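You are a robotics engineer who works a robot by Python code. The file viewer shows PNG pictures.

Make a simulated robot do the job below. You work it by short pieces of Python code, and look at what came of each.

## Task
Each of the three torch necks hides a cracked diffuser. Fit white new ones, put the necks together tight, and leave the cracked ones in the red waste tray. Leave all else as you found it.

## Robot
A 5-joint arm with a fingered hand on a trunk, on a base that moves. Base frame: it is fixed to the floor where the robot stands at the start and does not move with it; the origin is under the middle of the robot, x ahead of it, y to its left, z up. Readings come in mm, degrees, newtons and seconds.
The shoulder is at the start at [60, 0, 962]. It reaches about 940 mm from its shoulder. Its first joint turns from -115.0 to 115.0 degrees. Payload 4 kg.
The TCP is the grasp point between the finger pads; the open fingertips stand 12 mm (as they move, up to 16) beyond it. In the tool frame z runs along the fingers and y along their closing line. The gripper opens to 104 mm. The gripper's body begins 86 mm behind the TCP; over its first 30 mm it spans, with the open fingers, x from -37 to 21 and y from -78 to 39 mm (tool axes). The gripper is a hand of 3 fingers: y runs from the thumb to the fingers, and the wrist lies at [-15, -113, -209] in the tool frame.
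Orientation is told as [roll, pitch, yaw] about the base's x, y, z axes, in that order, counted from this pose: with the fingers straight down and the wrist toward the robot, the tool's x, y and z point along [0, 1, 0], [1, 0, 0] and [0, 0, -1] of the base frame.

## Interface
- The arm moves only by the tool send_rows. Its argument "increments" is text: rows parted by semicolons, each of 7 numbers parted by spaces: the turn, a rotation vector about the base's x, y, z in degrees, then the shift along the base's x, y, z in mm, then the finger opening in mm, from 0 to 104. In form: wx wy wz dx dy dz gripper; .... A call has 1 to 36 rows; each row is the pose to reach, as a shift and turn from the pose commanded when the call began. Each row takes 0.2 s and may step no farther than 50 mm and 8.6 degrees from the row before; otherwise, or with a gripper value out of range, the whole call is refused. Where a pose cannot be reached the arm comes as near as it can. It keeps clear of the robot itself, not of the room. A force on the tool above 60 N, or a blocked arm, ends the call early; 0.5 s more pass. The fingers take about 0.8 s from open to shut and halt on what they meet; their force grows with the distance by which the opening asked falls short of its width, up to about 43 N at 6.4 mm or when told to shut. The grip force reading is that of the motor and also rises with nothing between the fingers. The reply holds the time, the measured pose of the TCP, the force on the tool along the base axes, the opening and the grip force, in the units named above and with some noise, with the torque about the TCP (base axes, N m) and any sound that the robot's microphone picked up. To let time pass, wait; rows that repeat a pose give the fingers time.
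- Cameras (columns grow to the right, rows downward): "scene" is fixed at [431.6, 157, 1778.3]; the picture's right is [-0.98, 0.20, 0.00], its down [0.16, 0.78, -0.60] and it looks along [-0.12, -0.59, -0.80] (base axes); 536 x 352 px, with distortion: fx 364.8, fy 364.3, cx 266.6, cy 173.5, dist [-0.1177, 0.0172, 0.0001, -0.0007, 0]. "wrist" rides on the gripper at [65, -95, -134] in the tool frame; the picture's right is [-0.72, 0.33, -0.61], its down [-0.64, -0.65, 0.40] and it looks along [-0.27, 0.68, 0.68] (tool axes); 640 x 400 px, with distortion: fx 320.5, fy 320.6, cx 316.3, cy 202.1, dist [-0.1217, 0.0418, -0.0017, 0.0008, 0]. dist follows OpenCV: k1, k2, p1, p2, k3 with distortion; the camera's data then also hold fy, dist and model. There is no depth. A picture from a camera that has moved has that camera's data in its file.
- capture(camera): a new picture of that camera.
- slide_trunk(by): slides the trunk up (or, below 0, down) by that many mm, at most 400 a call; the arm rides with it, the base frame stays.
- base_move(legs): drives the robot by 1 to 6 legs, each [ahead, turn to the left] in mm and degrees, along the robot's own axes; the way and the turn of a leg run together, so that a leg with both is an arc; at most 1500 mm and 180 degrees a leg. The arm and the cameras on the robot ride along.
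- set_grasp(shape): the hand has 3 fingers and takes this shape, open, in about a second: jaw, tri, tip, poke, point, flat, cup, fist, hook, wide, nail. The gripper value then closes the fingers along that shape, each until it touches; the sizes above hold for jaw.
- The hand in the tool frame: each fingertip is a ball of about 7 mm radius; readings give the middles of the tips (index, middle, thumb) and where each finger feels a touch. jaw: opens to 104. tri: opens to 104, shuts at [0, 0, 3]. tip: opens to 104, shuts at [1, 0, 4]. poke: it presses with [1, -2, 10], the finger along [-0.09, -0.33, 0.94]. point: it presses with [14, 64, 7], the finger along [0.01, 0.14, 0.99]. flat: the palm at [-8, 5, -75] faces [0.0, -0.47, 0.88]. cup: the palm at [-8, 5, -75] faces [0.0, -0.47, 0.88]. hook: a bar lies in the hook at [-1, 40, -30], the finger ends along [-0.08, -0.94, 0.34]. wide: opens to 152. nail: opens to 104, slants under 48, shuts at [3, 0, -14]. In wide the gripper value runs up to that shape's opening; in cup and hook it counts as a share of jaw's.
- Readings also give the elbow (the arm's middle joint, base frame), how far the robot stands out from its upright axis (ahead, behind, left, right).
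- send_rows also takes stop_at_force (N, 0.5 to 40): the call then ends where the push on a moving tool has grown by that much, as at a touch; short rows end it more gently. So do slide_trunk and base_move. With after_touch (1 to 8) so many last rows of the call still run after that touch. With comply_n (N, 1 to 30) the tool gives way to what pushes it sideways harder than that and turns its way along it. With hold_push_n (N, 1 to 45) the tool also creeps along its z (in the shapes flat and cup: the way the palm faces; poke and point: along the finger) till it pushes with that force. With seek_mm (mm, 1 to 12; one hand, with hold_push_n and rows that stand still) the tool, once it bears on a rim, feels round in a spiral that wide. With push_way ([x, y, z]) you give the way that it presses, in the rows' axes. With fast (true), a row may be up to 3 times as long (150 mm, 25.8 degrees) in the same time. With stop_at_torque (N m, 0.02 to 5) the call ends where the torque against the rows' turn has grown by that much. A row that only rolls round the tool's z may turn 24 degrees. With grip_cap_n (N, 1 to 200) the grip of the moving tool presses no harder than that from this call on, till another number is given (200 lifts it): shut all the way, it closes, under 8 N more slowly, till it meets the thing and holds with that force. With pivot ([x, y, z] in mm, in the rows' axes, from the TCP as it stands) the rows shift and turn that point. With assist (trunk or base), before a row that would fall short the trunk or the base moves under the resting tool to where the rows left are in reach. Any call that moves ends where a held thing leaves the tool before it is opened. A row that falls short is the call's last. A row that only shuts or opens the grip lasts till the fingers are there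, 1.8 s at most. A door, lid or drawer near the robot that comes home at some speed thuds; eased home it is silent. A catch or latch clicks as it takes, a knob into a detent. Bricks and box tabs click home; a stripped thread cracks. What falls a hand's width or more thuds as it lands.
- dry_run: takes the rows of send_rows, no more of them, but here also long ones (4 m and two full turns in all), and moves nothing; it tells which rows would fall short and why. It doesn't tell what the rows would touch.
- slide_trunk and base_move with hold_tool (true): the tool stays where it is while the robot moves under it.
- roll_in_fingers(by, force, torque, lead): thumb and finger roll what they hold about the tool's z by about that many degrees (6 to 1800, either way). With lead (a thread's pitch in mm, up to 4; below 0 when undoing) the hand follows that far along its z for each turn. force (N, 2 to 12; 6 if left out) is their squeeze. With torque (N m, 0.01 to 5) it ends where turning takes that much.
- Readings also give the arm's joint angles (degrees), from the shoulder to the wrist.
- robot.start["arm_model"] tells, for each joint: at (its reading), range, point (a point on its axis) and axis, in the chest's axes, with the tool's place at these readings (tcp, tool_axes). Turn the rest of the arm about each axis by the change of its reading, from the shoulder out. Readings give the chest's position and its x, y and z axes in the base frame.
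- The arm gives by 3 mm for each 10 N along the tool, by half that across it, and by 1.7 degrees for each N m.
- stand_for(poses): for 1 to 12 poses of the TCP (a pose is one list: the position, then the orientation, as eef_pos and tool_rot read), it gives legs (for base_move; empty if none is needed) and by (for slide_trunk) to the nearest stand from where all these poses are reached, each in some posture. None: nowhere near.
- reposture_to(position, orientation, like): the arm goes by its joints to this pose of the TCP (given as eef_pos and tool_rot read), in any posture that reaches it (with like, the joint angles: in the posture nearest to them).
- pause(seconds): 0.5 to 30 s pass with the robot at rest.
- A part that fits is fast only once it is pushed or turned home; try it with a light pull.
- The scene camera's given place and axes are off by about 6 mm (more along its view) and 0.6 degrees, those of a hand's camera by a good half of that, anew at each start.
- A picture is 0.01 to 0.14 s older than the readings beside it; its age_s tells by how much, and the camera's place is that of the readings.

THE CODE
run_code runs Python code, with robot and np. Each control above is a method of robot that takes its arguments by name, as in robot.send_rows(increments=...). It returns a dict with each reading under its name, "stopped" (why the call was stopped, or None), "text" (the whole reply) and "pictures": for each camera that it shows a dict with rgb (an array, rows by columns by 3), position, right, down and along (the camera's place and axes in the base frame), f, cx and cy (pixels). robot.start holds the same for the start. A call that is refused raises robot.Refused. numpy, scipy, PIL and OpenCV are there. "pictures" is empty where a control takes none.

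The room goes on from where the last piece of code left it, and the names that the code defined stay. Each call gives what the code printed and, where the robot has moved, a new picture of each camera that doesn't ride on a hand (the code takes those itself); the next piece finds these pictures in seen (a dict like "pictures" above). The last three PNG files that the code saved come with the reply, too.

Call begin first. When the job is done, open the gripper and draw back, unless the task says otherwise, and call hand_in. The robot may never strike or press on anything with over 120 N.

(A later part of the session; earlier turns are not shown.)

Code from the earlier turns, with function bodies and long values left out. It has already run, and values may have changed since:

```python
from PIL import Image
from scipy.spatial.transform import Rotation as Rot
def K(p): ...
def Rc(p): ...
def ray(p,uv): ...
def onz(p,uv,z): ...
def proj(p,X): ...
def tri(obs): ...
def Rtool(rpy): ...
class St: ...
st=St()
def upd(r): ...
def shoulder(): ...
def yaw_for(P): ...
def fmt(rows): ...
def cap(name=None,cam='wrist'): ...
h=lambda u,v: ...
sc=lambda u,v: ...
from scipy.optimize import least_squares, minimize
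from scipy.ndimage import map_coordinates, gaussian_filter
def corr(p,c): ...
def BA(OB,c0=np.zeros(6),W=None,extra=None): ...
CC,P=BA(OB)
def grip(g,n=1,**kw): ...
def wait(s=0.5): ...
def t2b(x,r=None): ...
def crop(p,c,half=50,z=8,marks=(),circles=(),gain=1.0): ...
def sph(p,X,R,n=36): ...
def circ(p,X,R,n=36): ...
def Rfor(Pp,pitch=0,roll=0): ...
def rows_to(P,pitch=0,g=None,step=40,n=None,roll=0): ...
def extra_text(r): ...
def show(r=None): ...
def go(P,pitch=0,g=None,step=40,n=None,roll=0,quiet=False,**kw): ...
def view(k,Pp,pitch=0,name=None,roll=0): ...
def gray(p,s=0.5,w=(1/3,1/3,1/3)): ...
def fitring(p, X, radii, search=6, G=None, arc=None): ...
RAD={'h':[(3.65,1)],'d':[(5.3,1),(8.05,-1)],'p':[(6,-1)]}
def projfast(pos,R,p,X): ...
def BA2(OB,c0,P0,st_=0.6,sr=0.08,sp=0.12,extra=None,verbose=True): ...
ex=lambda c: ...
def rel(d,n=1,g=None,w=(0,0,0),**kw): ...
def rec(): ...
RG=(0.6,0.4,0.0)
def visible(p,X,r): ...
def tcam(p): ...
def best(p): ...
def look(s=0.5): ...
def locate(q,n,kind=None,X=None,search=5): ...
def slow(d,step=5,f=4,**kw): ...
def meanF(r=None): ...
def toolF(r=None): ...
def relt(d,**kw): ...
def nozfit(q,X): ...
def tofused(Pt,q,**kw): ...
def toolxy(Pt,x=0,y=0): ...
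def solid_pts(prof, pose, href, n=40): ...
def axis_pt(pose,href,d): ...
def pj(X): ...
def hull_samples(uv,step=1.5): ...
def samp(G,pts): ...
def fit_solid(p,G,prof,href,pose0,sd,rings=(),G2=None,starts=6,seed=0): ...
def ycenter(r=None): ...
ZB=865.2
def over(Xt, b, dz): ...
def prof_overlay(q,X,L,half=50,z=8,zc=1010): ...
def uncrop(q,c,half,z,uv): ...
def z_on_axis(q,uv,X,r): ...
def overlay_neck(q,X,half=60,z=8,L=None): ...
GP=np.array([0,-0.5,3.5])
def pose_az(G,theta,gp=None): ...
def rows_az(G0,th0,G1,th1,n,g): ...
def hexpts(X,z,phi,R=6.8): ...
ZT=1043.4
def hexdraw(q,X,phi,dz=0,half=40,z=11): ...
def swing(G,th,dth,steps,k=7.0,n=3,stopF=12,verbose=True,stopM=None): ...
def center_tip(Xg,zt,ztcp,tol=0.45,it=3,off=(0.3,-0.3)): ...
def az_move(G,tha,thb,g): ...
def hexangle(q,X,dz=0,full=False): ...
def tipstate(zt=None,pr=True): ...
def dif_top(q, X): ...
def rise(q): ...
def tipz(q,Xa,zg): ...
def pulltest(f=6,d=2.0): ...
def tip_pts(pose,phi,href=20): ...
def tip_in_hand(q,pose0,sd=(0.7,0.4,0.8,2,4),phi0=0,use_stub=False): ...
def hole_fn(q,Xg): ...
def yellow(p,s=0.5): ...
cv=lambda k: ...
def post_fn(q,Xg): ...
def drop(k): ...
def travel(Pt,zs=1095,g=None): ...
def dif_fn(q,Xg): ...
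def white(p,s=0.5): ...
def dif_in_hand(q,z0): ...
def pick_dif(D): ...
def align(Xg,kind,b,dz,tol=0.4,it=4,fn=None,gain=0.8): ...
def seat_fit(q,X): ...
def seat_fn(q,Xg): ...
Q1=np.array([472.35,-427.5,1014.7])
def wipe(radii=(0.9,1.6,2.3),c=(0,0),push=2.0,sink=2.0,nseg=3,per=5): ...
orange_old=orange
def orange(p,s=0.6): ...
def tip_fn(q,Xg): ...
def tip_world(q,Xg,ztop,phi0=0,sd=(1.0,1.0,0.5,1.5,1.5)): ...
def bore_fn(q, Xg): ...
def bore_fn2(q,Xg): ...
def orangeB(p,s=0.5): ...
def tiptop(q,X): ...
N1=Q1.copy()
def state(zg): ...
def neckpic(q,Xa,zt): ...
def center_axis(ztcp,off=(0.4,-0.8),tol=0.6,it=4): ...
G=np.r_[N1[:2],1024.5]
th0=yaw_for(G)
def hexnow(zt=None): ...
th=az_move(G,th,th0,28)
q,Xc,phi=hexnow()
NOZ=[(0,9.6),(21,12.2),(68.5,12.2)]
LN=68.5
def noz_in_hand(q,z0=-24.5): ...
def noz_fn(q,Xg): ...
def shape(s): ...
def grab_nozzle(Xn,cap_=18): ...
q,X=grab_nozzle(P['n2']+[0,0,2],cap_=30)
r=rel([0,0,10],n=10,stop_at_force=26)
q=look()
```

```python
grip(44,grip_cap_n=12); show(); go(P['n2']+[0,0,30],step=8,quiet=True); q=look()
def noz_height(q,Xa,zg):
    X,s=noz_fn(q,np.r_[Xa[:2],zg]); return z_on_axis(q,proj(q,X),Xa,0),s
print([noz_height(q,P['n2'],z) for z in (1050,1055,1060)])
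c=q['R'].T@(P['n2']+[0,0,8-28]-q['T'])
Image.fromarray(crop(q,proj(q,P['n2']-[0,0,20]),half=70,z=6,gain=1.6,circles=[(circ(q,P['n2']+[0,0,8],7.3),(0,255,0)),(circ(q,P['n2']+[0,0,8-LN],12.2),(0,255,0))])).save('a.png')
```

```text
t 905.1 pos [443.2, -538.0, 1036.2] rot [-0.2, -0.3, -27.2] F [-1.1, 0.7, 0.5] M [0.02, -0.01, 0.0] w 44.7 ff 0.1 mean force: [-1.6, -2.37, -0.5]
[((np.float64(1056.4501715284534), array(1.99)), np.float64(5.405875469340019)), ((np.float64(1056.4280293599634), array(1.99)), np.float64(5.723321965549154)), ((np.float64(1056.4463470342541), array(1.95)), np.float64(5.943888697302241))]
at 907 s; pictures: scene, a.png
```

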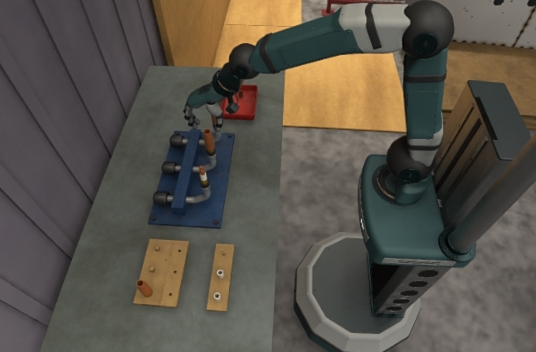

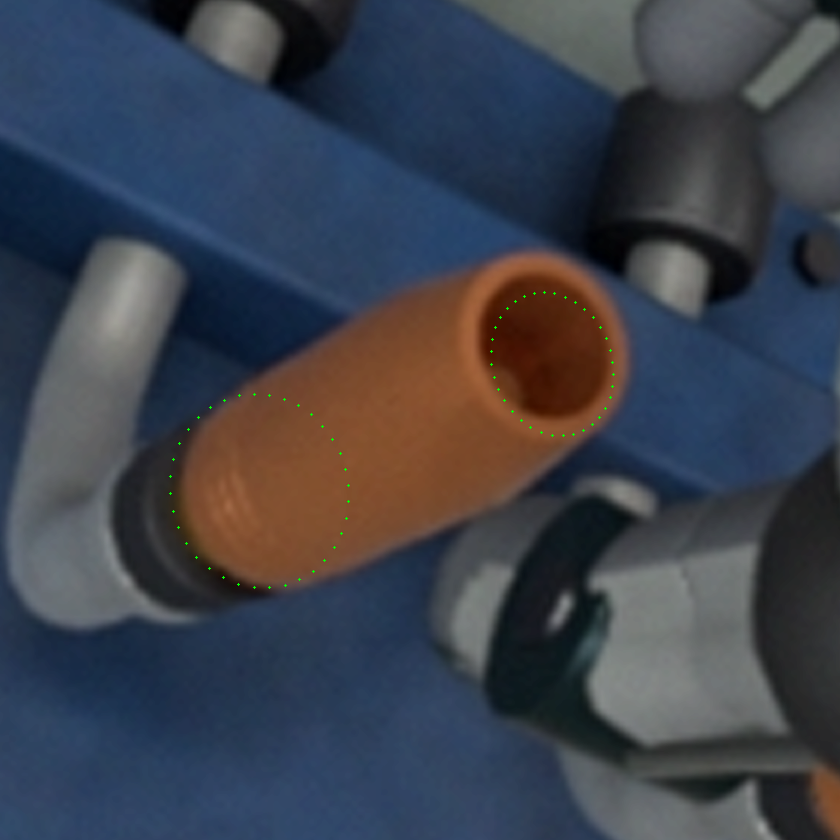

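```python
Pt=toolxy(P['n2']+[0,0,8.5-24],0.3,-0.4)
tofused(Pt,q,step=5,stop_at_force=4); q=look(); print(q['T']-Pt)
grip(0,grip_cap_n=13); wait(); q=look(); show(); print(toolF(),st.r['fingertips'])
r=rel([0,0,12],n=10,stop_at_force=10); show(); q=look(); show(); print(st.r['fingertips'])
pose,im=noz_in_hand(q); Image.fromarray(im).save('a.png')
```

```text
[ 0.79  1.28 -0.69]
t 912.8 pos [444.9, -533.0, 1032.3] rot [0.1, 0.2, -26.7] F [0.3, 0.2, 0.5] M [-0.01, -0.02, -0.01] w 16.9 ff 9.4 mean force: [0.18, -0.51, 0.04] touch: [[6.1, 7.8, 4.3], [-8.0, 9.2, 3.7], [-1.1, -12.4, 3.5]]
[-0.37  0.39 -0.04] [[8.9, 11.4, 3.8], [-8.6, 14.1, 3.8], [-0.3, -18.0, 3.1]]
t 915.1 pos [443.1, -532.4, 1043.0] rot [0.1, 0.2, -26.7] F [-0.1, -0.2, -1.0] M [-0.02, -0.04, -0.03] w 16.6 ff 13.3 touch: [[6.2, 7.7, 4.0], [-8.4, 9.9, 4.9], [-0.9, -12.8, 2.9]]
t 915.7 pos [443.2, -532.4, 1042.9] rot [0.1, 0.2, -26.7] F [-0.2, 0.7, -1.4] M [0.03, 0.0, 0.0] w 16.6 ff 13.2 mean force: [-0.1, -0.09, -0.87] touch: [[6.2, 7.9, 3.3], [-7.3, 9.9, 3.7], [-0.1, -12.6, 2.8]]
[[8.9, 11.4, 3.8], [-9.3, 13.3, 2.8], [-0.3, -18.0, 3.1]]
tips centre [-1.6  -1.06 16.29] pose [-1.34 -0.49  1.35 -0.05 -0.77] score -614 top [ -0.96  -0.52 -26.65] bottom [-1.88 -0.46 41.84]
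at 916 s; pictures: scene, a.png
```

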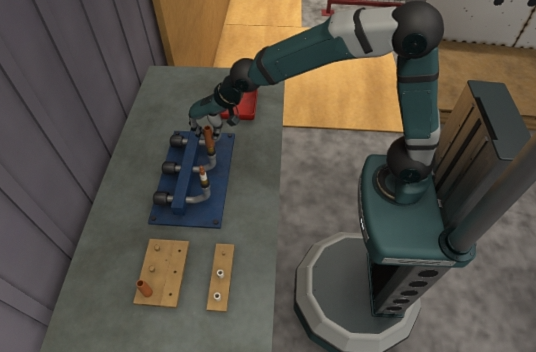

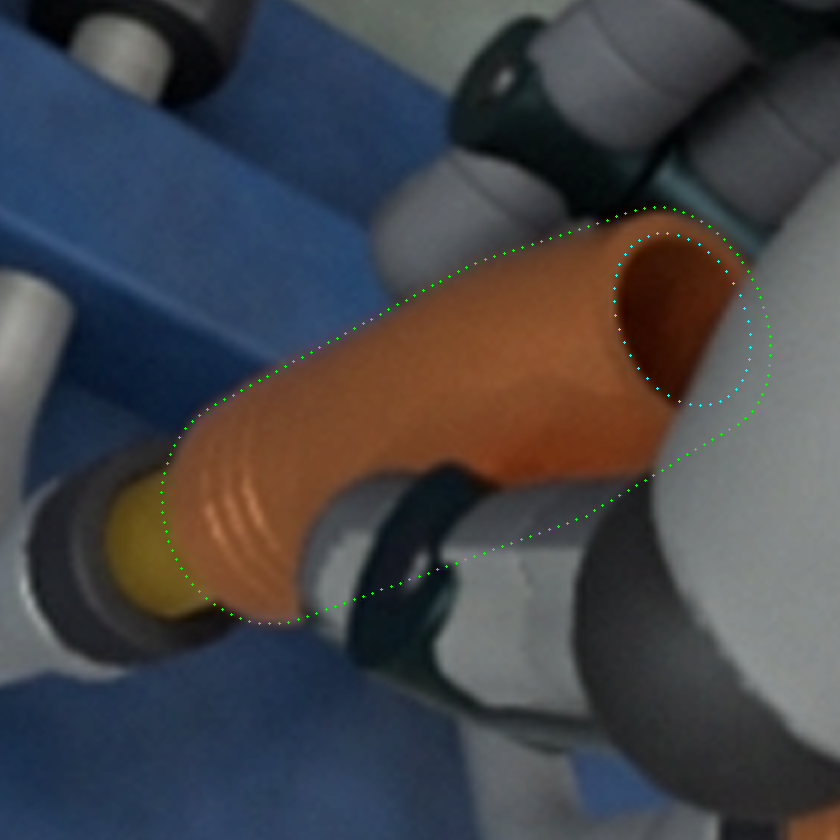

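```python
def park_nozzle(pn,pose):
    bot=axis_pt(pose,28,LN); Xp=np.r_[P[pn][:2],ZB]
    travel(over(Xp,bot,30),zs=1115)
    q=look(); pose,im=noz_in_hand(q,axis_pt(pose,28,0)[2]); bot=axis_pt(pose,28,LN); e=Xp-(q['T']+q['R']@bot); print('peg - mouth',e)
    r=slow([e[0],e[1],e[2]+7],step=4,f=3); show()
    if r['stopped']: return False
    r=slow([0,0,-12],step=0.8,f=2.5); show(); q=look(); show(); b=q['T']+q['R']@bot-Xp; print('bottom',b)
    if not r['stopped'] or b[2]>4: return False
    grip(44); slow([0,0,50],step=8,f=4); q=look(); X,s=noz_fn(q,Xp+[0,0,LN]); print('stands at',X-Xp,s)
    Image.fromarray(crop(q,proj(q,Xp+[0,0,40]),half=90,z=5,gain=1.6,circles=[(circ(q,X,7.3),(0,255,0)),(circ(q,X-[0,0,LN],12.2),(0,255,0))])).save('b.png'); return True
r=rel([0,0,70],n=14,stop_at_force=6); show()
if not r['stopped']: print(park_nozzle('p2',pose))
```

```text
t 918.9 pos [443.0, -532.7, 1113.8] rot [0.0, 0.2, -26.8] F [0.6, 0.2, -1.5] M [0.0, -0.01, 0.02] w 17.6 ff 13.0 touch: [[5.8, 8.1, 2.9], [-8.5, 10.0, 2.9], [-1.8, -12.8, 1.7]]
t 924.5 pos [644.1, -255.4, 935.9] rot [-0.4, 0.1, 4.0] F [-0.8, -0.7, -0.9] M [-0.02, -0.01, -0.07] w 16.1 ff 12.9 touch: [[6.0, 7.7, 4.3], [-7.9, 9.5, 2.8], [-1.3, -12.8, 3.2]]
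tips centre [-0.71 -1.01 16.69] pose [-1.63 -1.03  0.26 -1.47 -2.38] score -531 top [ -0.47  -1.75 -27.71] bottom [-3.32  0.02 40.71]
peg - mouth [ -3.1    2.65 -29.83]
t 926.6 pos [641.4, -252.5, 913.1] rot [-0.3, 0.0, 4.1] F [0.1, 0.4, -1.5] M [0.0, -0.06, -0.01] w 16.0 ff 13.3 touch: [[6.3, 8.6, 4.4], [-7.7, 10.2, 2.3], [-1.8, -13.1, 3.1]]
t 929.7 pos [641.1, -252.7, 904.6] rot [-0.4, 0.1, 4.1] F [1.3, -0.2, 0.8] M [0.0, -0.01, -0.03] w 16.0 ff 12.9 touch: [[5.2, 7.9, 4.1], [-8.2, 9.6, 3.0], [-2.2, -13.6, 3.4]] stopped in row 13: the force on the tool changed by as much as was asked; the commanded pose now lies on the row's line, as far along as the tool got
t 930.2 pos [641.1, -252.7, 904.6] rot [-0.4, 0.1, 4.1] F [0.8, -0.1, 0.0] M [0.0, -0.01, 0.01] w 16.0 ff 12.5 mean force: [1.07, -0.35, 0.23] touch: [[5.6, 7.8, 3.8], [-7.8, 10.5, 3.1], [-0.8, -12.9, 3.0]]
bottom [ 0.16 -0.38 -0.61]
stands at [-0.05 -0.21 68.5 ] 3.477231635408336
True
at 934 s; pictures: scene, b.png
```

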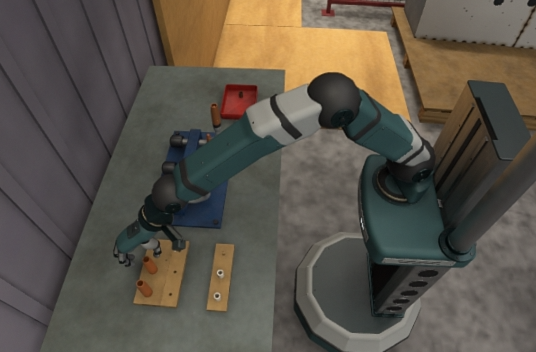

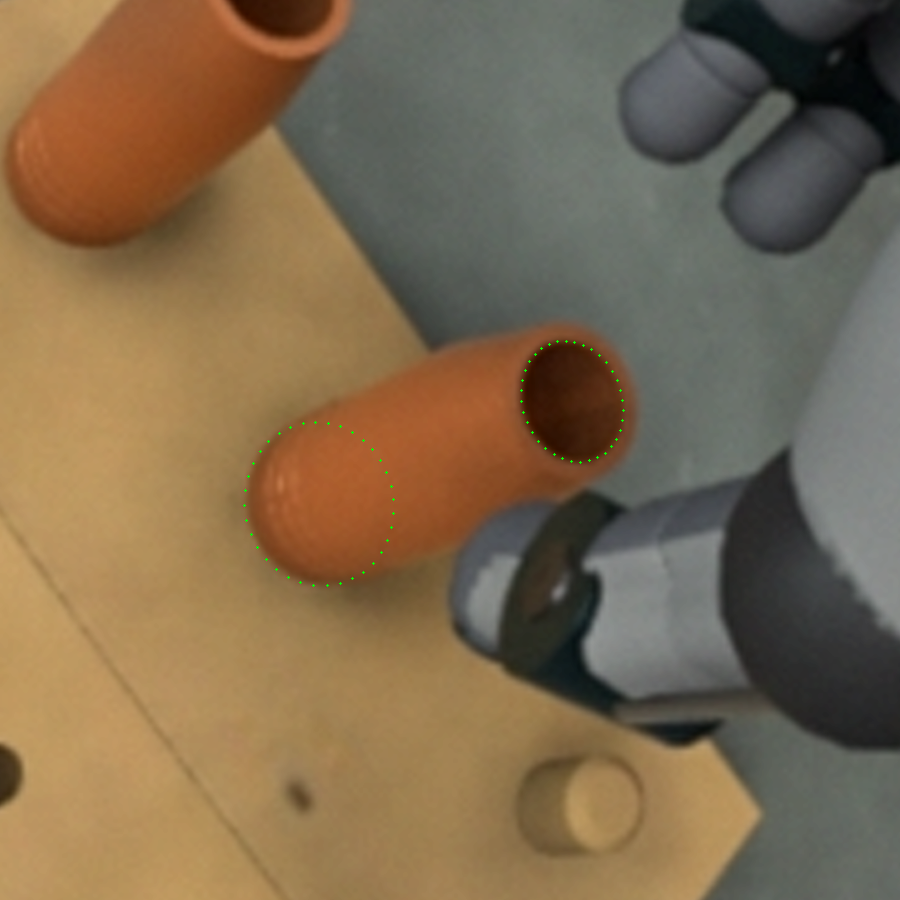

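```python
NK={1:Q1.copy(),2:np.array([443.6,-533.6,1014.7]),3:np.array([414.6,-639.8,1014.7])}
N1=NK[2].copy(); G=np.r_[N1[:2],1024.5]; th0=yaw_for(G); SEATOFF=np.array([0.55,-0.55])
go([640,-260,1090],step=30,quiet=True); shape('tip'); grip(28)
travel(np.r_[N1[:2],1065],zs=1090); q,Xa,zt=state(1044.5)
tofused(toolxy(np.r_[Xa[:2],1028],-0.2,0.5),q,step=6,stop_at_force=3)
center_axis(1028.0,off=(0.2,-0.5)); q,Xa,zt=state(zt); q,Xc,phi=hexnow()
Image.fromarray(np.hstack([neckpic(q,Xa,zt),hexdraw(q,Xc,phi)])).save('a.png')
```

```text
t 943.2 pos [444.4, -535.3, 1064.5] rot [0.1, 0.1, -27.4] F [0.5, -0.5, 0.0] M [0.0, -0.01, 0.0] w 27.3 ff 0.1
axis [ 443.16 -533.79] in tool [ 1.09 -1.71] tip z 1044.01 lat -0.07 scores 2.7 4.9 TCP z 1064.3
target-part [  0.06  -1.21 -13.63] score 2.7 X-Xg [ 0.19 -0.81  0.  ]
target-part [  0.01   0.81 -12.32] score 2.7 X-Xg [-0.75 -0.21  0.  ]
target-part [ -0.23  -0.27 -12.25] score 2.7 X-Xg [-1.06  0.22  0.  ]
axis [ 442.58 -533.25] in tool [ 0.02 -0.6 ] tip z 1043.62 lat -0.28 scores 2.8 4.4 TCP z 1027.0
phi 56.0 alpha 23.0 23 in tool [ -0.76  -0.56 -16.69]
at 949 s; pictures: scene, a.png
```

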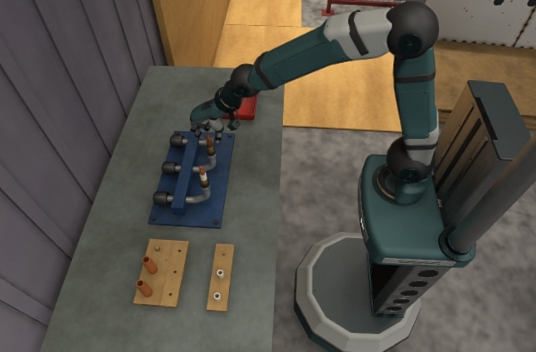

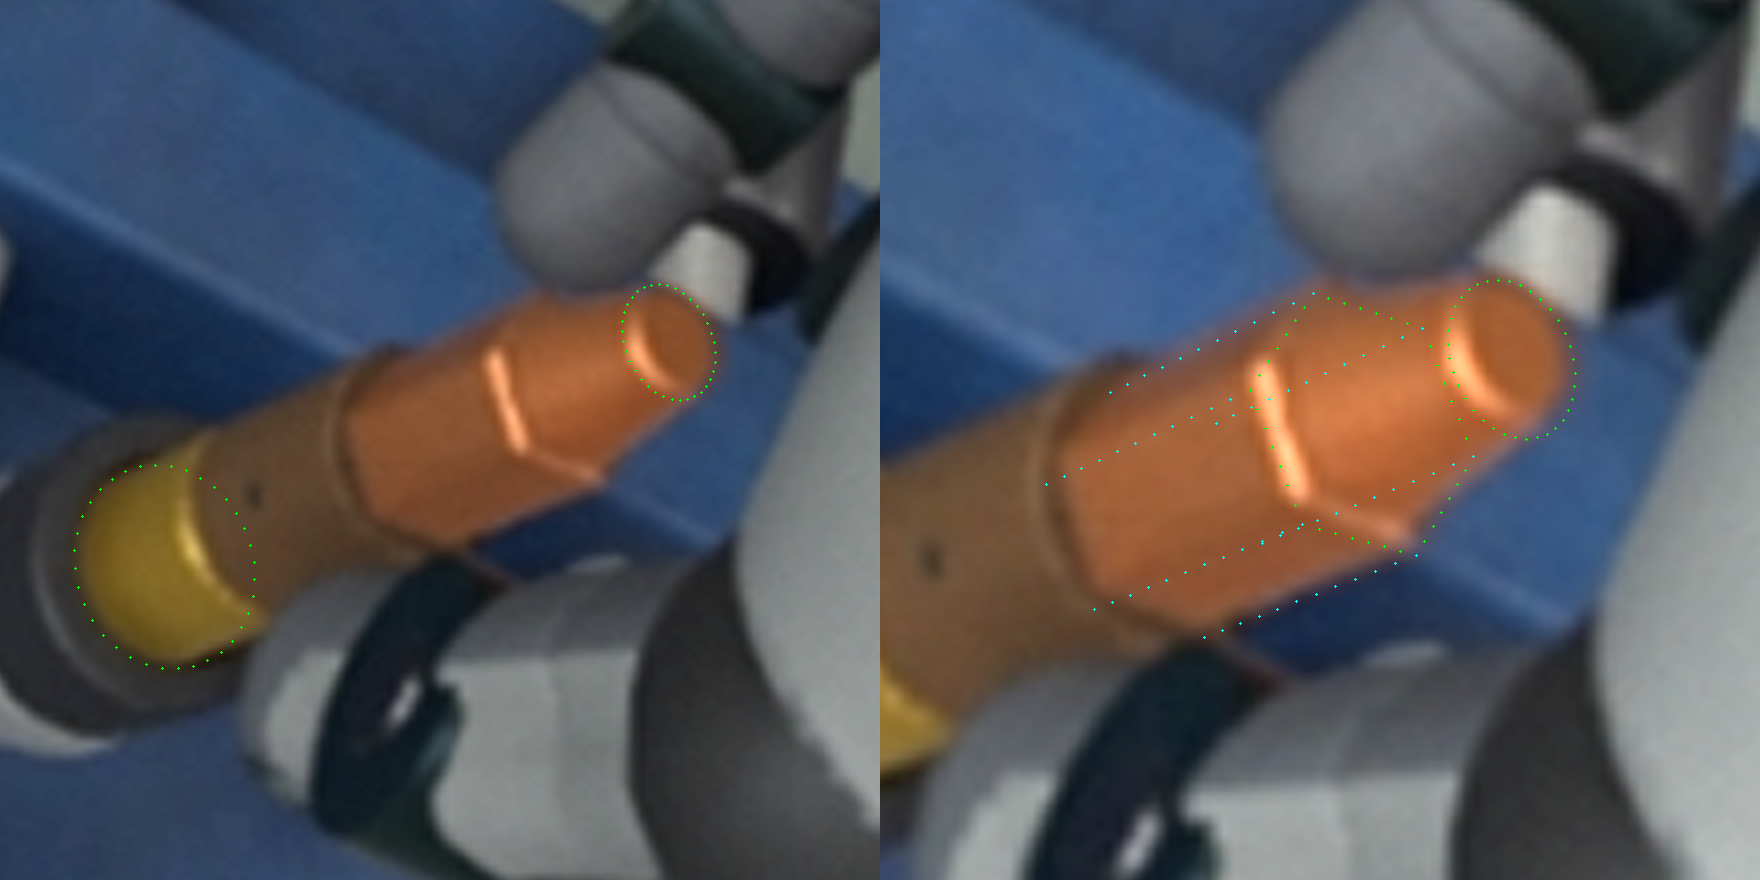

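```python
def hexangle(q,X,dz=0,full=False):
    A=gaussian_filter(q['rgb'].astype(float),(0.4,0.4,0)); Gr=A@np.array([.5,.4,.1]); Or=orange_old(q,0.4)
    o=q['position']; R=Rc(q); v=X[:2]-o[:2]; v/=np.linalg.norm(v); w=np.array([-v[1],v[0]])
    pr=lambda Y:projfast(o,R,q,Y); bestv=(-1e9,); s=np.linspace(-3,3,7)
    for du in np.arange(-1.0,0.76,0.25):
      for dw in (-0.5,-0.25,0,0.25,0.5,0.75):
        Xc=X[:2]+du*v+dw*w
        for phi in np.arange(0,60,2.0):
            a=np.radians(phi+60*np.arange(6)); Nn=np.c_[np.cos(a),np.sin(a)]; sc_=0; ws=0
            for nn in Nn:
                c=-nn@v
                if c<0.15: continue
                t=np.array([-nn[1],nn[0]]); xy=Xc+6*nn+np.outer(s,t)
                f=lambda z,dd=0:pr(np.c_[xy+dd*nn,np.full(7,z+dz)])
                sc_+=c*0.6*np.mean(samp(Or,f(1015.2))-samp(Or,f(1014,0.7)))
                e=samp(Gr,f(1031.7,-0.1))-0.5*samp(Gr,f(1029.8))-0.5*samp(Gr,f(1032,-1.2))
                sc_+=c*(0.6*np.mean(e)+0.6*min(e[0],e[-1])); ws+=c
            sc_/=ws
            # side outline
            hp=hexpts(Xc,1023+dz,phi,6.7); lat=(hp[:,:2]-Xc)@w
            for k,sg in ((lat.argmax(),1),(lat.argmin(),-1)):
                if sg<0: continue
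                L_=np.array([np.r_[hp[k,:2],z+dz] for z in (1017,1021,1025)]); W_=np.r_[w*sg*0.5,0]
                sc_+=0.08*np.mean(samp(Or,pr(L_-W_))-samp(Or,pr(L_+W_)))
            if sc_>bestv[0]: bestv=(sc_,phi,Xc)
    if full: return bestv[1],np.r_[bestv[2],X[2]],bestv[0]
    return float(bestv[1]),round(float(bestv[0]),1)
q,Xc,phi=hexnow(); a=hexdraw(q,Xc,phi)
th=az_move(G,th0,th0+4,28)
grip(0,grip_cap_n=36); r=wait(); show(); print(toolF(),r['fingertips'])
th,log=swing(G,th,4,9)
grip(28); th=az_move(G,th,th0,28)
q,Xc,phi=hexnow(); Image.fromarray(np.hstack([a,hexdraw(q,Xc,phi)])).save('a.png')
```

```text
phi 50.0 alpha 17.0 15 in tool [ -0.65  -0.19 -16.69]
t 952.5 pos [443.1, -533.4, 1026.7] rot [-2.6, 0.0, -23.0] F [-2.4, 0.7, 0.0] M [0.01, -0.02, 0.01] w 6.2 ff 36.0 mean force: [-2.21, 0.82, 0.08] touch: [[0.5, 7.0, 3.1], -, [0.5, -5.3, 2.0]]
[-0.11 -2.35 -0.07] [[0.6, 10.2, 3.2], [-9.2, -3.4, -57.4], [-1.3, -10.2, 3.0]]
8 [-5.6, -0.1, -18.8] F [-0.67 -0.36  0.01] M [ 0.01 -0.02 -0.01] 6.2 36.4 [0.6, 10.2, 3.2] [-0.3, -10.7, 2.4] []
12 [-8.6, 0.1, -14.8] F [-1.34 -1.2   0.06] M [ 0.03 -0.04 -0.04] 6.2 35.9 [0.6, 10.2, 3.2] [0.5, -9.5, 2.8] []
16 [-11.4, -0.2, -10.8] F [-2.16 -2.82 -0.23] M [ 0.04  0.03 -0.05] 6.2 36.0 [0.6, 10.2, 3.2] [0.9, -8.5, 3.2] []
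20 [-14.4, 0.0, -6.9] F [ 0.46 -3.37 -0.16] M [ 0.05  0.01 -0.03] 6.6 35.8 [0.6, 10.2, 3.2] [1.6, -9.1, 1.6] []
24 [-17.5, 0.3, -2.8] F [-1.9  -4.07 -0.16] M [ 0.07  0.   -0.07] 6.6 36.1 [0.6, 10.2, 3.2] [3.0, -9.5, 1.8] []
28 [-21.0, 0.3, 1.0] F [-1.22 -3.12  0.29] M [ 0.08  0.01 -0.12] 6.6 36.0 [0.9, 11.0, 2.8] [3.0, -9.5, 1.8] []
32 [-24.9, 0.1, 5.0] F [-0.46 -0.96  0.09] M [ 0.07 -0.04 -0.17] 6.7 36.1 [1.2, 10.6, 3.3] [3.5, -9.6, 1.5] []
36 [-28.9, 0.3, 8.9] F [ 0.26 -0.3   2.16] M [ 0.08 -0.01 -0.18] 6.6 36.0 [1.2, 10.6, 3.3] [2.1, -7.8, 2.4] []
40 [-33.5, 0.3, 12.8] F [-1.98  2.    0.15] M [ 0.12 -0.08 -0.15] 6.7 35.8 [1.2, 10.6, 3.3] [0.7, -8.4, 1.8] []
phi 0.0 alpha 27.0 14 in tool [  0.84   0.57 -15.98]
at 970 s; pictures: scene, a.png
```

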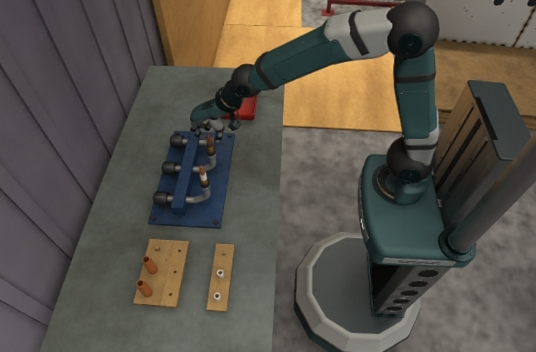

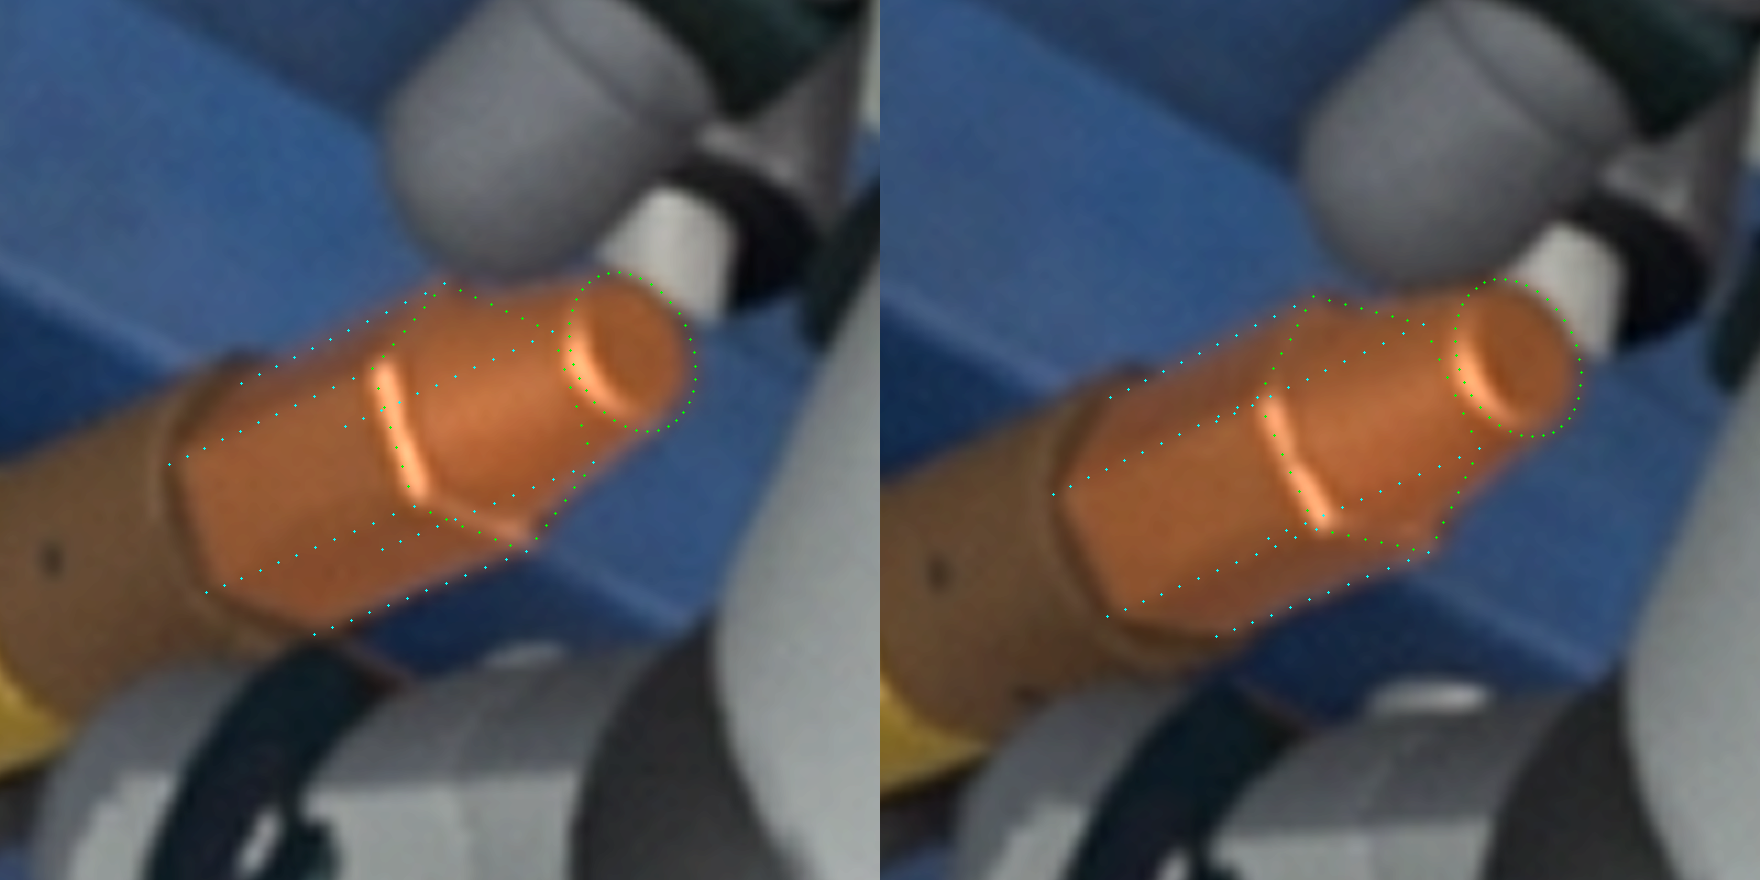

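```python
def swing(G,th,dth,steps,k=7.0,n=3,stopF=12,verbose=True,stopM=None,free=None):
    log=[]
    for i in range(steps):
        F=meanF(); d=np.clip(F/k,-0.8,0.8)*[1,1,0.0]; d[np.abs(F)<0.8]=0
        r=upd(robot.send_rows(increments=fmt(rows_az(G,th,G+d,th+dth,n,0)))); th+=dth
        if r['stopped']: show(); break
        M=[r['moment']]
        for j in range(2): r=wait(); M.append(r['moment'])
        M=np.mean(M,0); log.append(M[2])
        if verbose: print(round(th-yaw_for(G)),'F',meanF(),'M',np.round(M,3).tolist(),r['finger_force'],r['fingertips'][0],r['fingertips'][2],extra_text(r)[2:])
        if np.linalg.norm(meanF())>stopF or (stopM and abs(M[2])>stopM): break
        if free and i>4 and max(np.abs(log))>free+0.03 and abs(M[2])<free: break
    return th,log
relt([0.7,0.8,0])
th=az_move(G,th0,th0-38,28); q=look(); print('axis vs grip point',(seat_fn(q,N1)[0]-(q['T']+q['R']@GP))[:2])
grip(0,grip_cap_n=33); r=wait(); show(); print(toolF(),r['fingertips'])
th,log=swing(G,th,5,14,free=0.035)
grip(28); th=az_move(G,th,th0,28)
q,Xc,phi=hexnow(); Image.fromarray(hexdraw(q,Xc,phi)).save('a.png')
```

```text
axis vs grip point [2.18 4.37]
t 976.7 pos [440.1, -536.4, 1027.8] rot [32.5, -0.4, -64.7] F [1.5, -0.4, 0.3] M [-0.02, -0.02, 0.01] w 4.5 ff 33.1 mean force: [1.22, -1.2, -0.04] touch: [[0.5, 4.6, 4.0], -, [0.6, -7.0, 3.2]]
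[0.47 1.61 0.36] [[2.4, 9.4, 4.2], [-8.0, -4.0, -56.7], [-0.2, -11.6, 1.4]]
-33 F [ 0.66 -1.51  0.98] M [-0.033, -0.06, -0.077] 32.6 [1.4, 8.2, 3.5] [1.2, -11.3, 1.7] []
-28 F [ 1.85 -2.21  1.15] M [-0.027, -0.103, -0.063] 33.6 [1.4, 8.2, 3.5] [2.6, -11.1, 2.2] []
-23 F [-0.64 -1.03  0.75] M [-0.023, -0.08, -0.087] 33.5 [1.4, 8.2, 3.5] [2.0, -12.7, 2.0] []
-18 F [-1.21 -0.16  0.36] M [-0.03, -0.133, -0.12] 32.8 [1.4, 8.2, 3.5] [3.2, -11.8, 2.4] []
-13 F [ 0.39 -1.64  2.36] M [-0.01, -0.123, -0.113] 32.7 [1.4, 8.2, 3.5] [2.8, -11.8, 1.4] []
-8 F [26.09  0.24  1.85] M [0.087, -0.07, -0.05] 33.1 [3.6, -2.7, 1.8] [-7.6, 12.2, -7.5] []
t 991.5 pos [462.6, -548.1, 1039.2] rot [5.1, -2.1, -34.0] F [13.1, -33.9, 1.8] M [-0.2, -0.04, 0.47] w 25.4 ff 0.0 touch: [-, -, [-3.3, -20.0, 5.5]] stopped in row 1: the force on the tool changed by as much as was asked; the commanded pose now lies on the row's line, as far along as the tool got
phi 58.0 alpha 25.0 18 in tool [ -3.67 -12.18  -7.77]
at 992 s; pictures: scene, a.png
```

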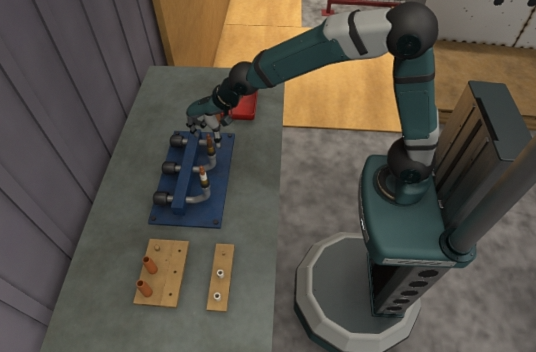

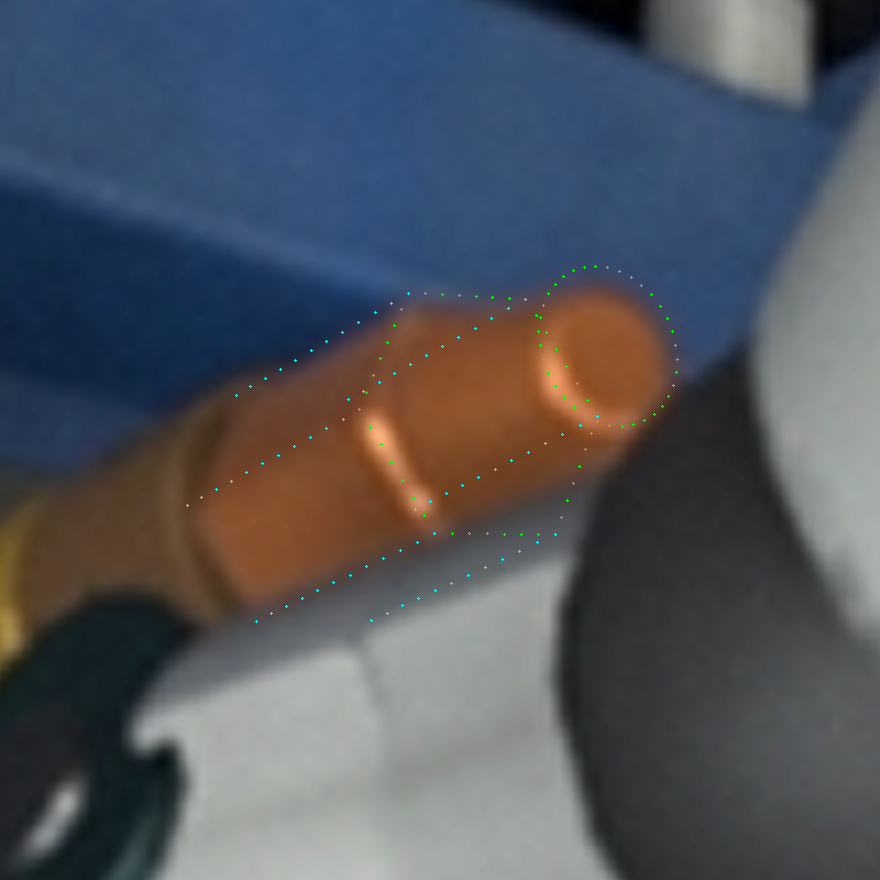

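```python
q=look(); print(st.r['text']); print(q['T'],q['R'].T@(np.r_[N1[:2],1030]-q['T']))
Image.fromarray(crop(q,proj(q,q['T']),half=90,z=5,gain=1.6,circles=[(circ(q,np.r_[N1[:2],1043.6],3.8),(0,255,0)),(circ(q,np.r_[N1[:2],979.5],8.3),(0,255,0))])).save('a.png')
```

```text
t: 992.9
eef_pos: [455.9, -539.1, 1035.2]
tool_rot: [5.4, -1.4, -34.4]
force: [-1.1, 4.3, 0.3]
mean force: [-1.01, 3.28, -0.31]
moment: [0.01, 0.0, -0.03]
grip_width: 28.8
finger_force: 0.0
shape: tip
fingertips: [[0.8, 21.7, 3.5], [-9.7, -4.2, -47.8], [2.3, -24.1, 2.7]]
touch: [-, -, [-1.2, -20.1, 3.3]]
joint angles: [11.6, 11.1, 0.0, 114.7, 0.0, 15.6, 8.7]
elbow: [63.4, -361.1, 1417.2]
trunk travel left (down, up): [-605.0, 385.0]
robot x, y, heading: [-88.2, -297.1, -15.9]
stands out: [632.0, 286.0, 326.0, 326.0]
chest position: [-83.6, -294.6, 1091.2]
chest axes: [[0.9612, -0.2758, 0.0003], [0.2758, 0.9612, -0.0004], [-0.0001, 0.0005, 1.0]]
[ 454.94 -539.4  1035.39] [ -2.11 -12.76   4.91]
at 993 s; pictures: scene, a.png
```

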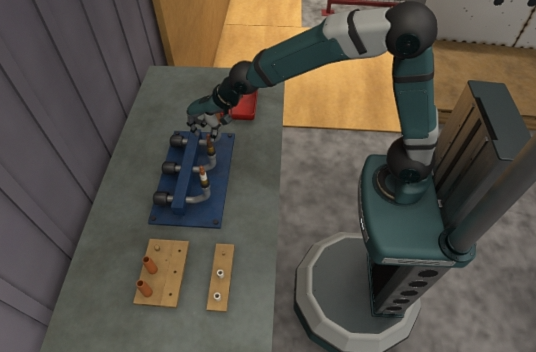

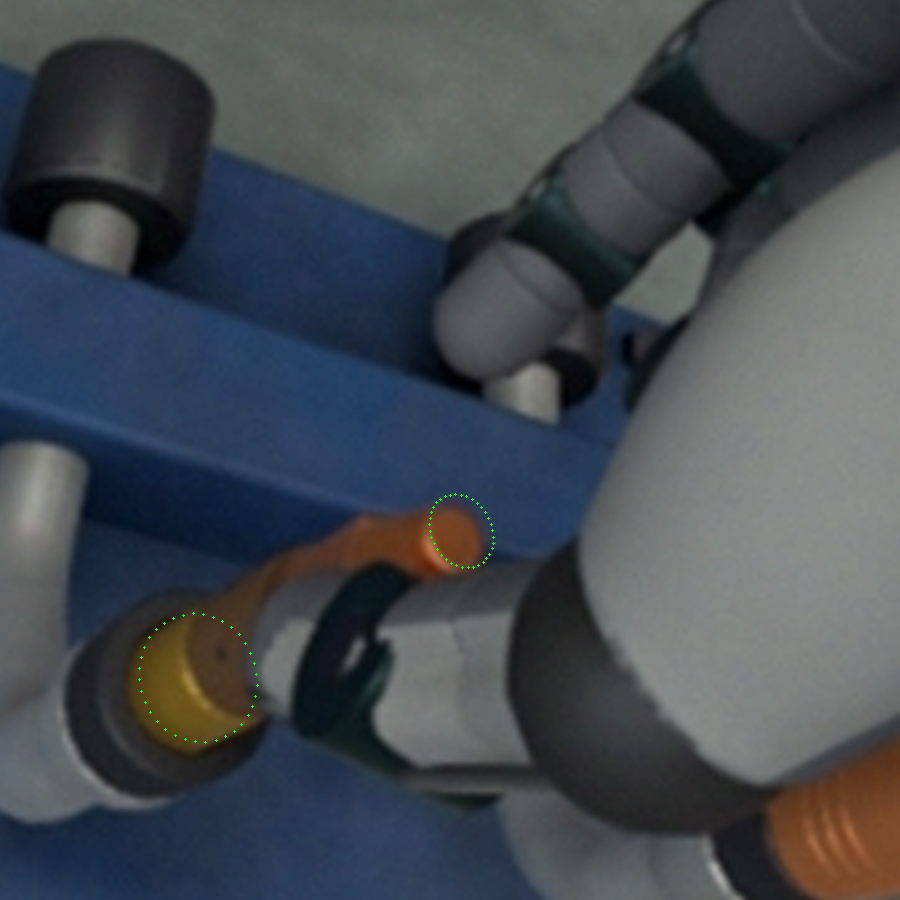

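```python
d=q['R']@np.array([-2,-11,0.]); rel([d[0],d[1],0],n=3,stop_at_force=8); show(); slow([0,0,30],step=6,f=5); show()
go(np.r_[N1[:2],1066],step=10); q,Xa,zt=state(1044.0); q,Xc,phi=hexnow()
Image.fromarray(np.hstack([neckpic(q,Xa,zt),hexdraw(q,Xc,phi)])).save('a.png')
```

```text
t 994.0 pos [445.8, -535.6, 1037.7] rot [5.4, -1.5, -34.4] F [-1.0, 0.0, 0.0] M [0.02, 0.0, 0.0] w 26.1 ff 0.0
t 995.7 pos [444.6, -536.2, 1067.3] rot [5.4, -1.5, -34.4] F [0.1, 0.6, -0.9] M [0.01, -0.02, -0.01] w 27.5 ff 0.1
Traceback (most recent call last):
  File "code98", line 2, in <module>
    go(np.r_[N1[:2],1066],step=10); q,Xa,zt=state(1044.0); q,Xc,phi=hexnow()
    ~~^^^^^^^^^^^^^^^^^^^^^^^^^^^^
  File "code14", line 30, in go
    r=upd(robot.send_rows(increments=fmt(rows),**kw)); st.pitch=pitch; st.roll=roll
          ~~~~~~~~~~~~~~~^^^^^^^^^^^^^^^^^^^^^^^^^^^
Refused: row 1 steps farther than a row can; nothing moved
at 996 s; pictures: scene
```

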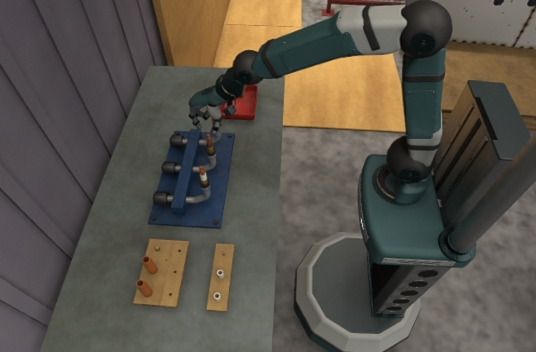

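```python
st.roll=st.r['joint angles'][6]; st.pitch=0
go(np.r_[N1[:2],1066],n=4); q,Xa,zt=state(1044.0); q,Xc,phi=hexnow()
Image.fromarray(np.hstack([neckpic(q,Xa,zt),hexdraw(q,Xc,phi)])).save('a.png')
```

```text
t 996.9 pos [444.1, -534.1, 1066.0] rot [0.0, -0.2, -26.9] F [-0.9, -0.4, 0.0] M [0.01, 0.0, -0.03] w 27.5 ff 0.2
axis [ 443.31 -534.02] in tool [-0.5  -1.54] tip z 1043.94 lat -0.35 scores 2.8 4.7 TCP z 1065.8
phi 0.0 alpha 27.0 24 in tool [-1.28 -0.84 22.26]
at 998 s; pictures: scene, a.png
```

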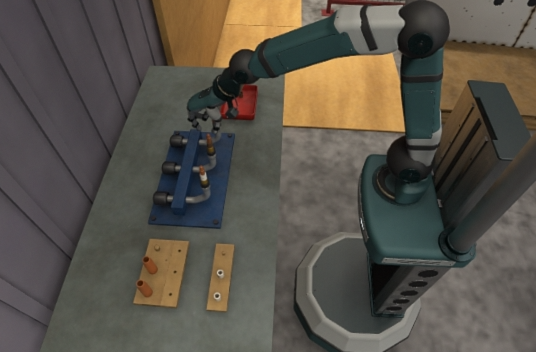

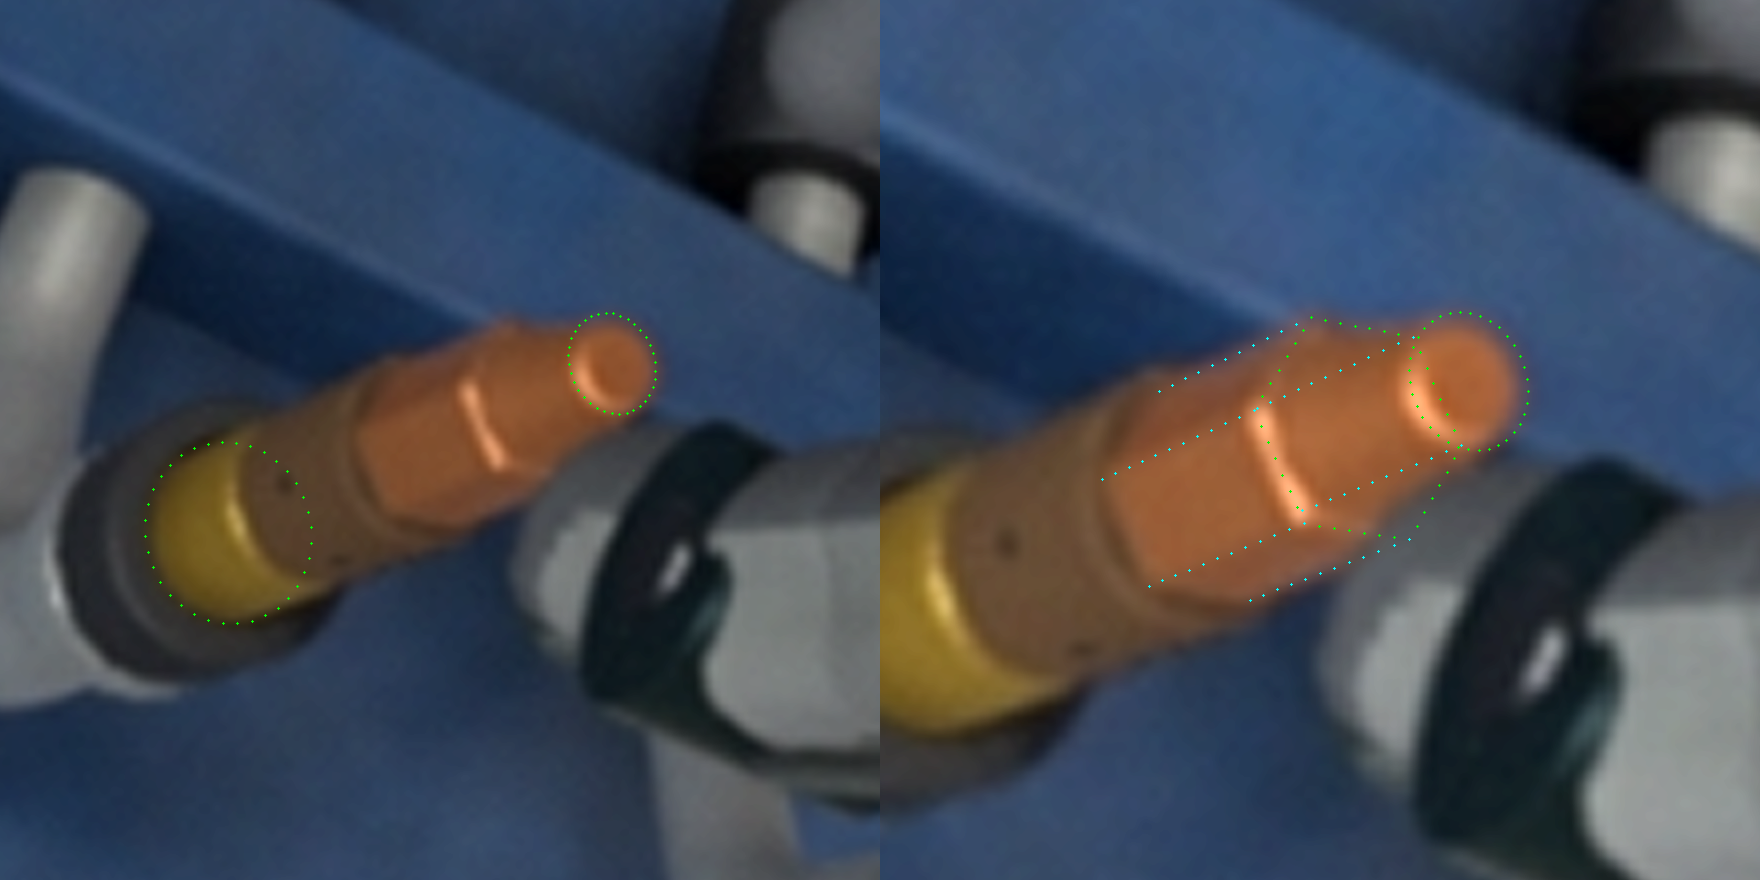

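```python
def az_center(th,it=5,tol=0.6,G_=None):
    G_=G if G_ is None else G_
    for i in range(it+1):
        q=look(); gp=q['T']+q['R']@GP; e=G_-gp
        X,s=tiptop(q,np.r_[G_[:2],ZT+0.3]); ev=(X-gp)[:2]
        # the picture is trusted across the line of sight only
        v=(X-q['position'])[:2]; v/=np.linalg.norm(v); w=np.array([-v[1],v[0]])
        ee=e.copy()
        if s>2.5: ee[:2]=v*(0.75*(e[:2]@v)+0.25*((ev@v)-0.4))+w*(0.25*(e[:2]@w)+0.75*(ev@w))
        print('by pose',e,'by picture',ev,round(s,1),'used',ee[:2],st.r['tool_rot'])
        if i==it or (np.hypot(*ee[:2])<tol and abs(e[2])<1.5): break
        gg=1 if np.hypot(*ee[:2])>1.5 else 0.8
        w_=Rot.from_matrix(pose_az(G_,th)[1]@q['R'].T).as_rotvec(degrees=True)
        rel([ee[0]*gg,ee[1]*gg,e[2] if abs(e[2])>1.0 else 0],w=w_ if (i==0 and np.linalg.norm(w_)>0.4) else (0,0,0))
    return q,np.hypot(*ee[:2])
def swing(G,th,dth,steps,k=7.0,n=3,stopF=9,stopM=None,free=None):
    log=[]; f0=np.array(st.r['fingertips'])
    for i in range(steps):
        F=meanF(); d=np.clip(F/k,-0.8,0.8)*[1,1,0.0]; d[np.abs(F)<0.8]=0
        r=upd(robot.send_rows(increments=fmt(rows_az(G,th,G+d,th+dth,n,0)))); th+=dth
        if r['stopped']: show(); break
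        M=[r['moment']]
        for j in range(2): r=wait(); M.append(r['moment'])
        M=np.mean(M,0); log.append(M[2]); f=np.array(r['fingertips'])
        print(round(th-yaw_for(G)),'F',meanF(),'M',np.round(M,3).tolist(),r['finger_force'],f[0],f[2],'gap',round(f[0,1]-f[2,1],1),extra_text(r)[2:])
        if np.linalg.norm(meanF())>stopF or (stopM and abs(M[2])>stopM): break
        if abs(f[2,0])>5 or f[0,1]-f[2,1]<16.5: print('grip is giving'); break
        if free and i>4 and max(np.abs(log))>free+0.03 and abs(M[2])<free: break
    return th,log
def release_and_return(th):
    f=np.array(st.r['fingertips'])
    if f[0,1]-f[2,1]<12: print('fingers have crossed: not opening blindly'); return None
    grip(28); show(); return az_move(G,th,th0,28)
tofused(toolxy(np.r_[N1[:2],1028],0,0.5),q,step=6,stop_at_force=3)
th=az_move(G,th0,th0-41,28); q,err=az_center(th)
Image.fromarray(hexdraw(q,np.r_[N1[:2],ZT],57)).save('a.png')
```

```text
by pose [ 0.16 -1.56  0.3 ] by picture [-0.95 -0.43] 4.2 used [-0.23 -1.24] [36.6, 0.1, -67.8]
by pose [-0.85  0.82  0.71] by picture [-1.    0.68] 4.3 used [-1.03  0.79] [36.5, -0.1, -67.9]
by pose [ 1.09 -0.43 -1.18] by picture [ 0.42 -0.36] 4.3 used [ 0.68 -0.49] [36.5, -0.1, -67.9]
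by pose [ 0.56 -0.76  0.82] by picture [ 0.16 -0.26] 4.3 used [ 0.4  -0.55] [36.5, 0.0, -67.9]
by pose [-0.33  0.94  1.82] by picture [-1.24  1.31] 4.3 used [-0.8   0.96] [36.5, -0.1, -67.9]
by pose [-0.29 -0.27 -0.54] by picture [-0.36 -0.29] 4.2 used [-0.4  -0.22] [36.5, 0.0, -67.8]
at 1009 s; pictures: scene, a.png
```

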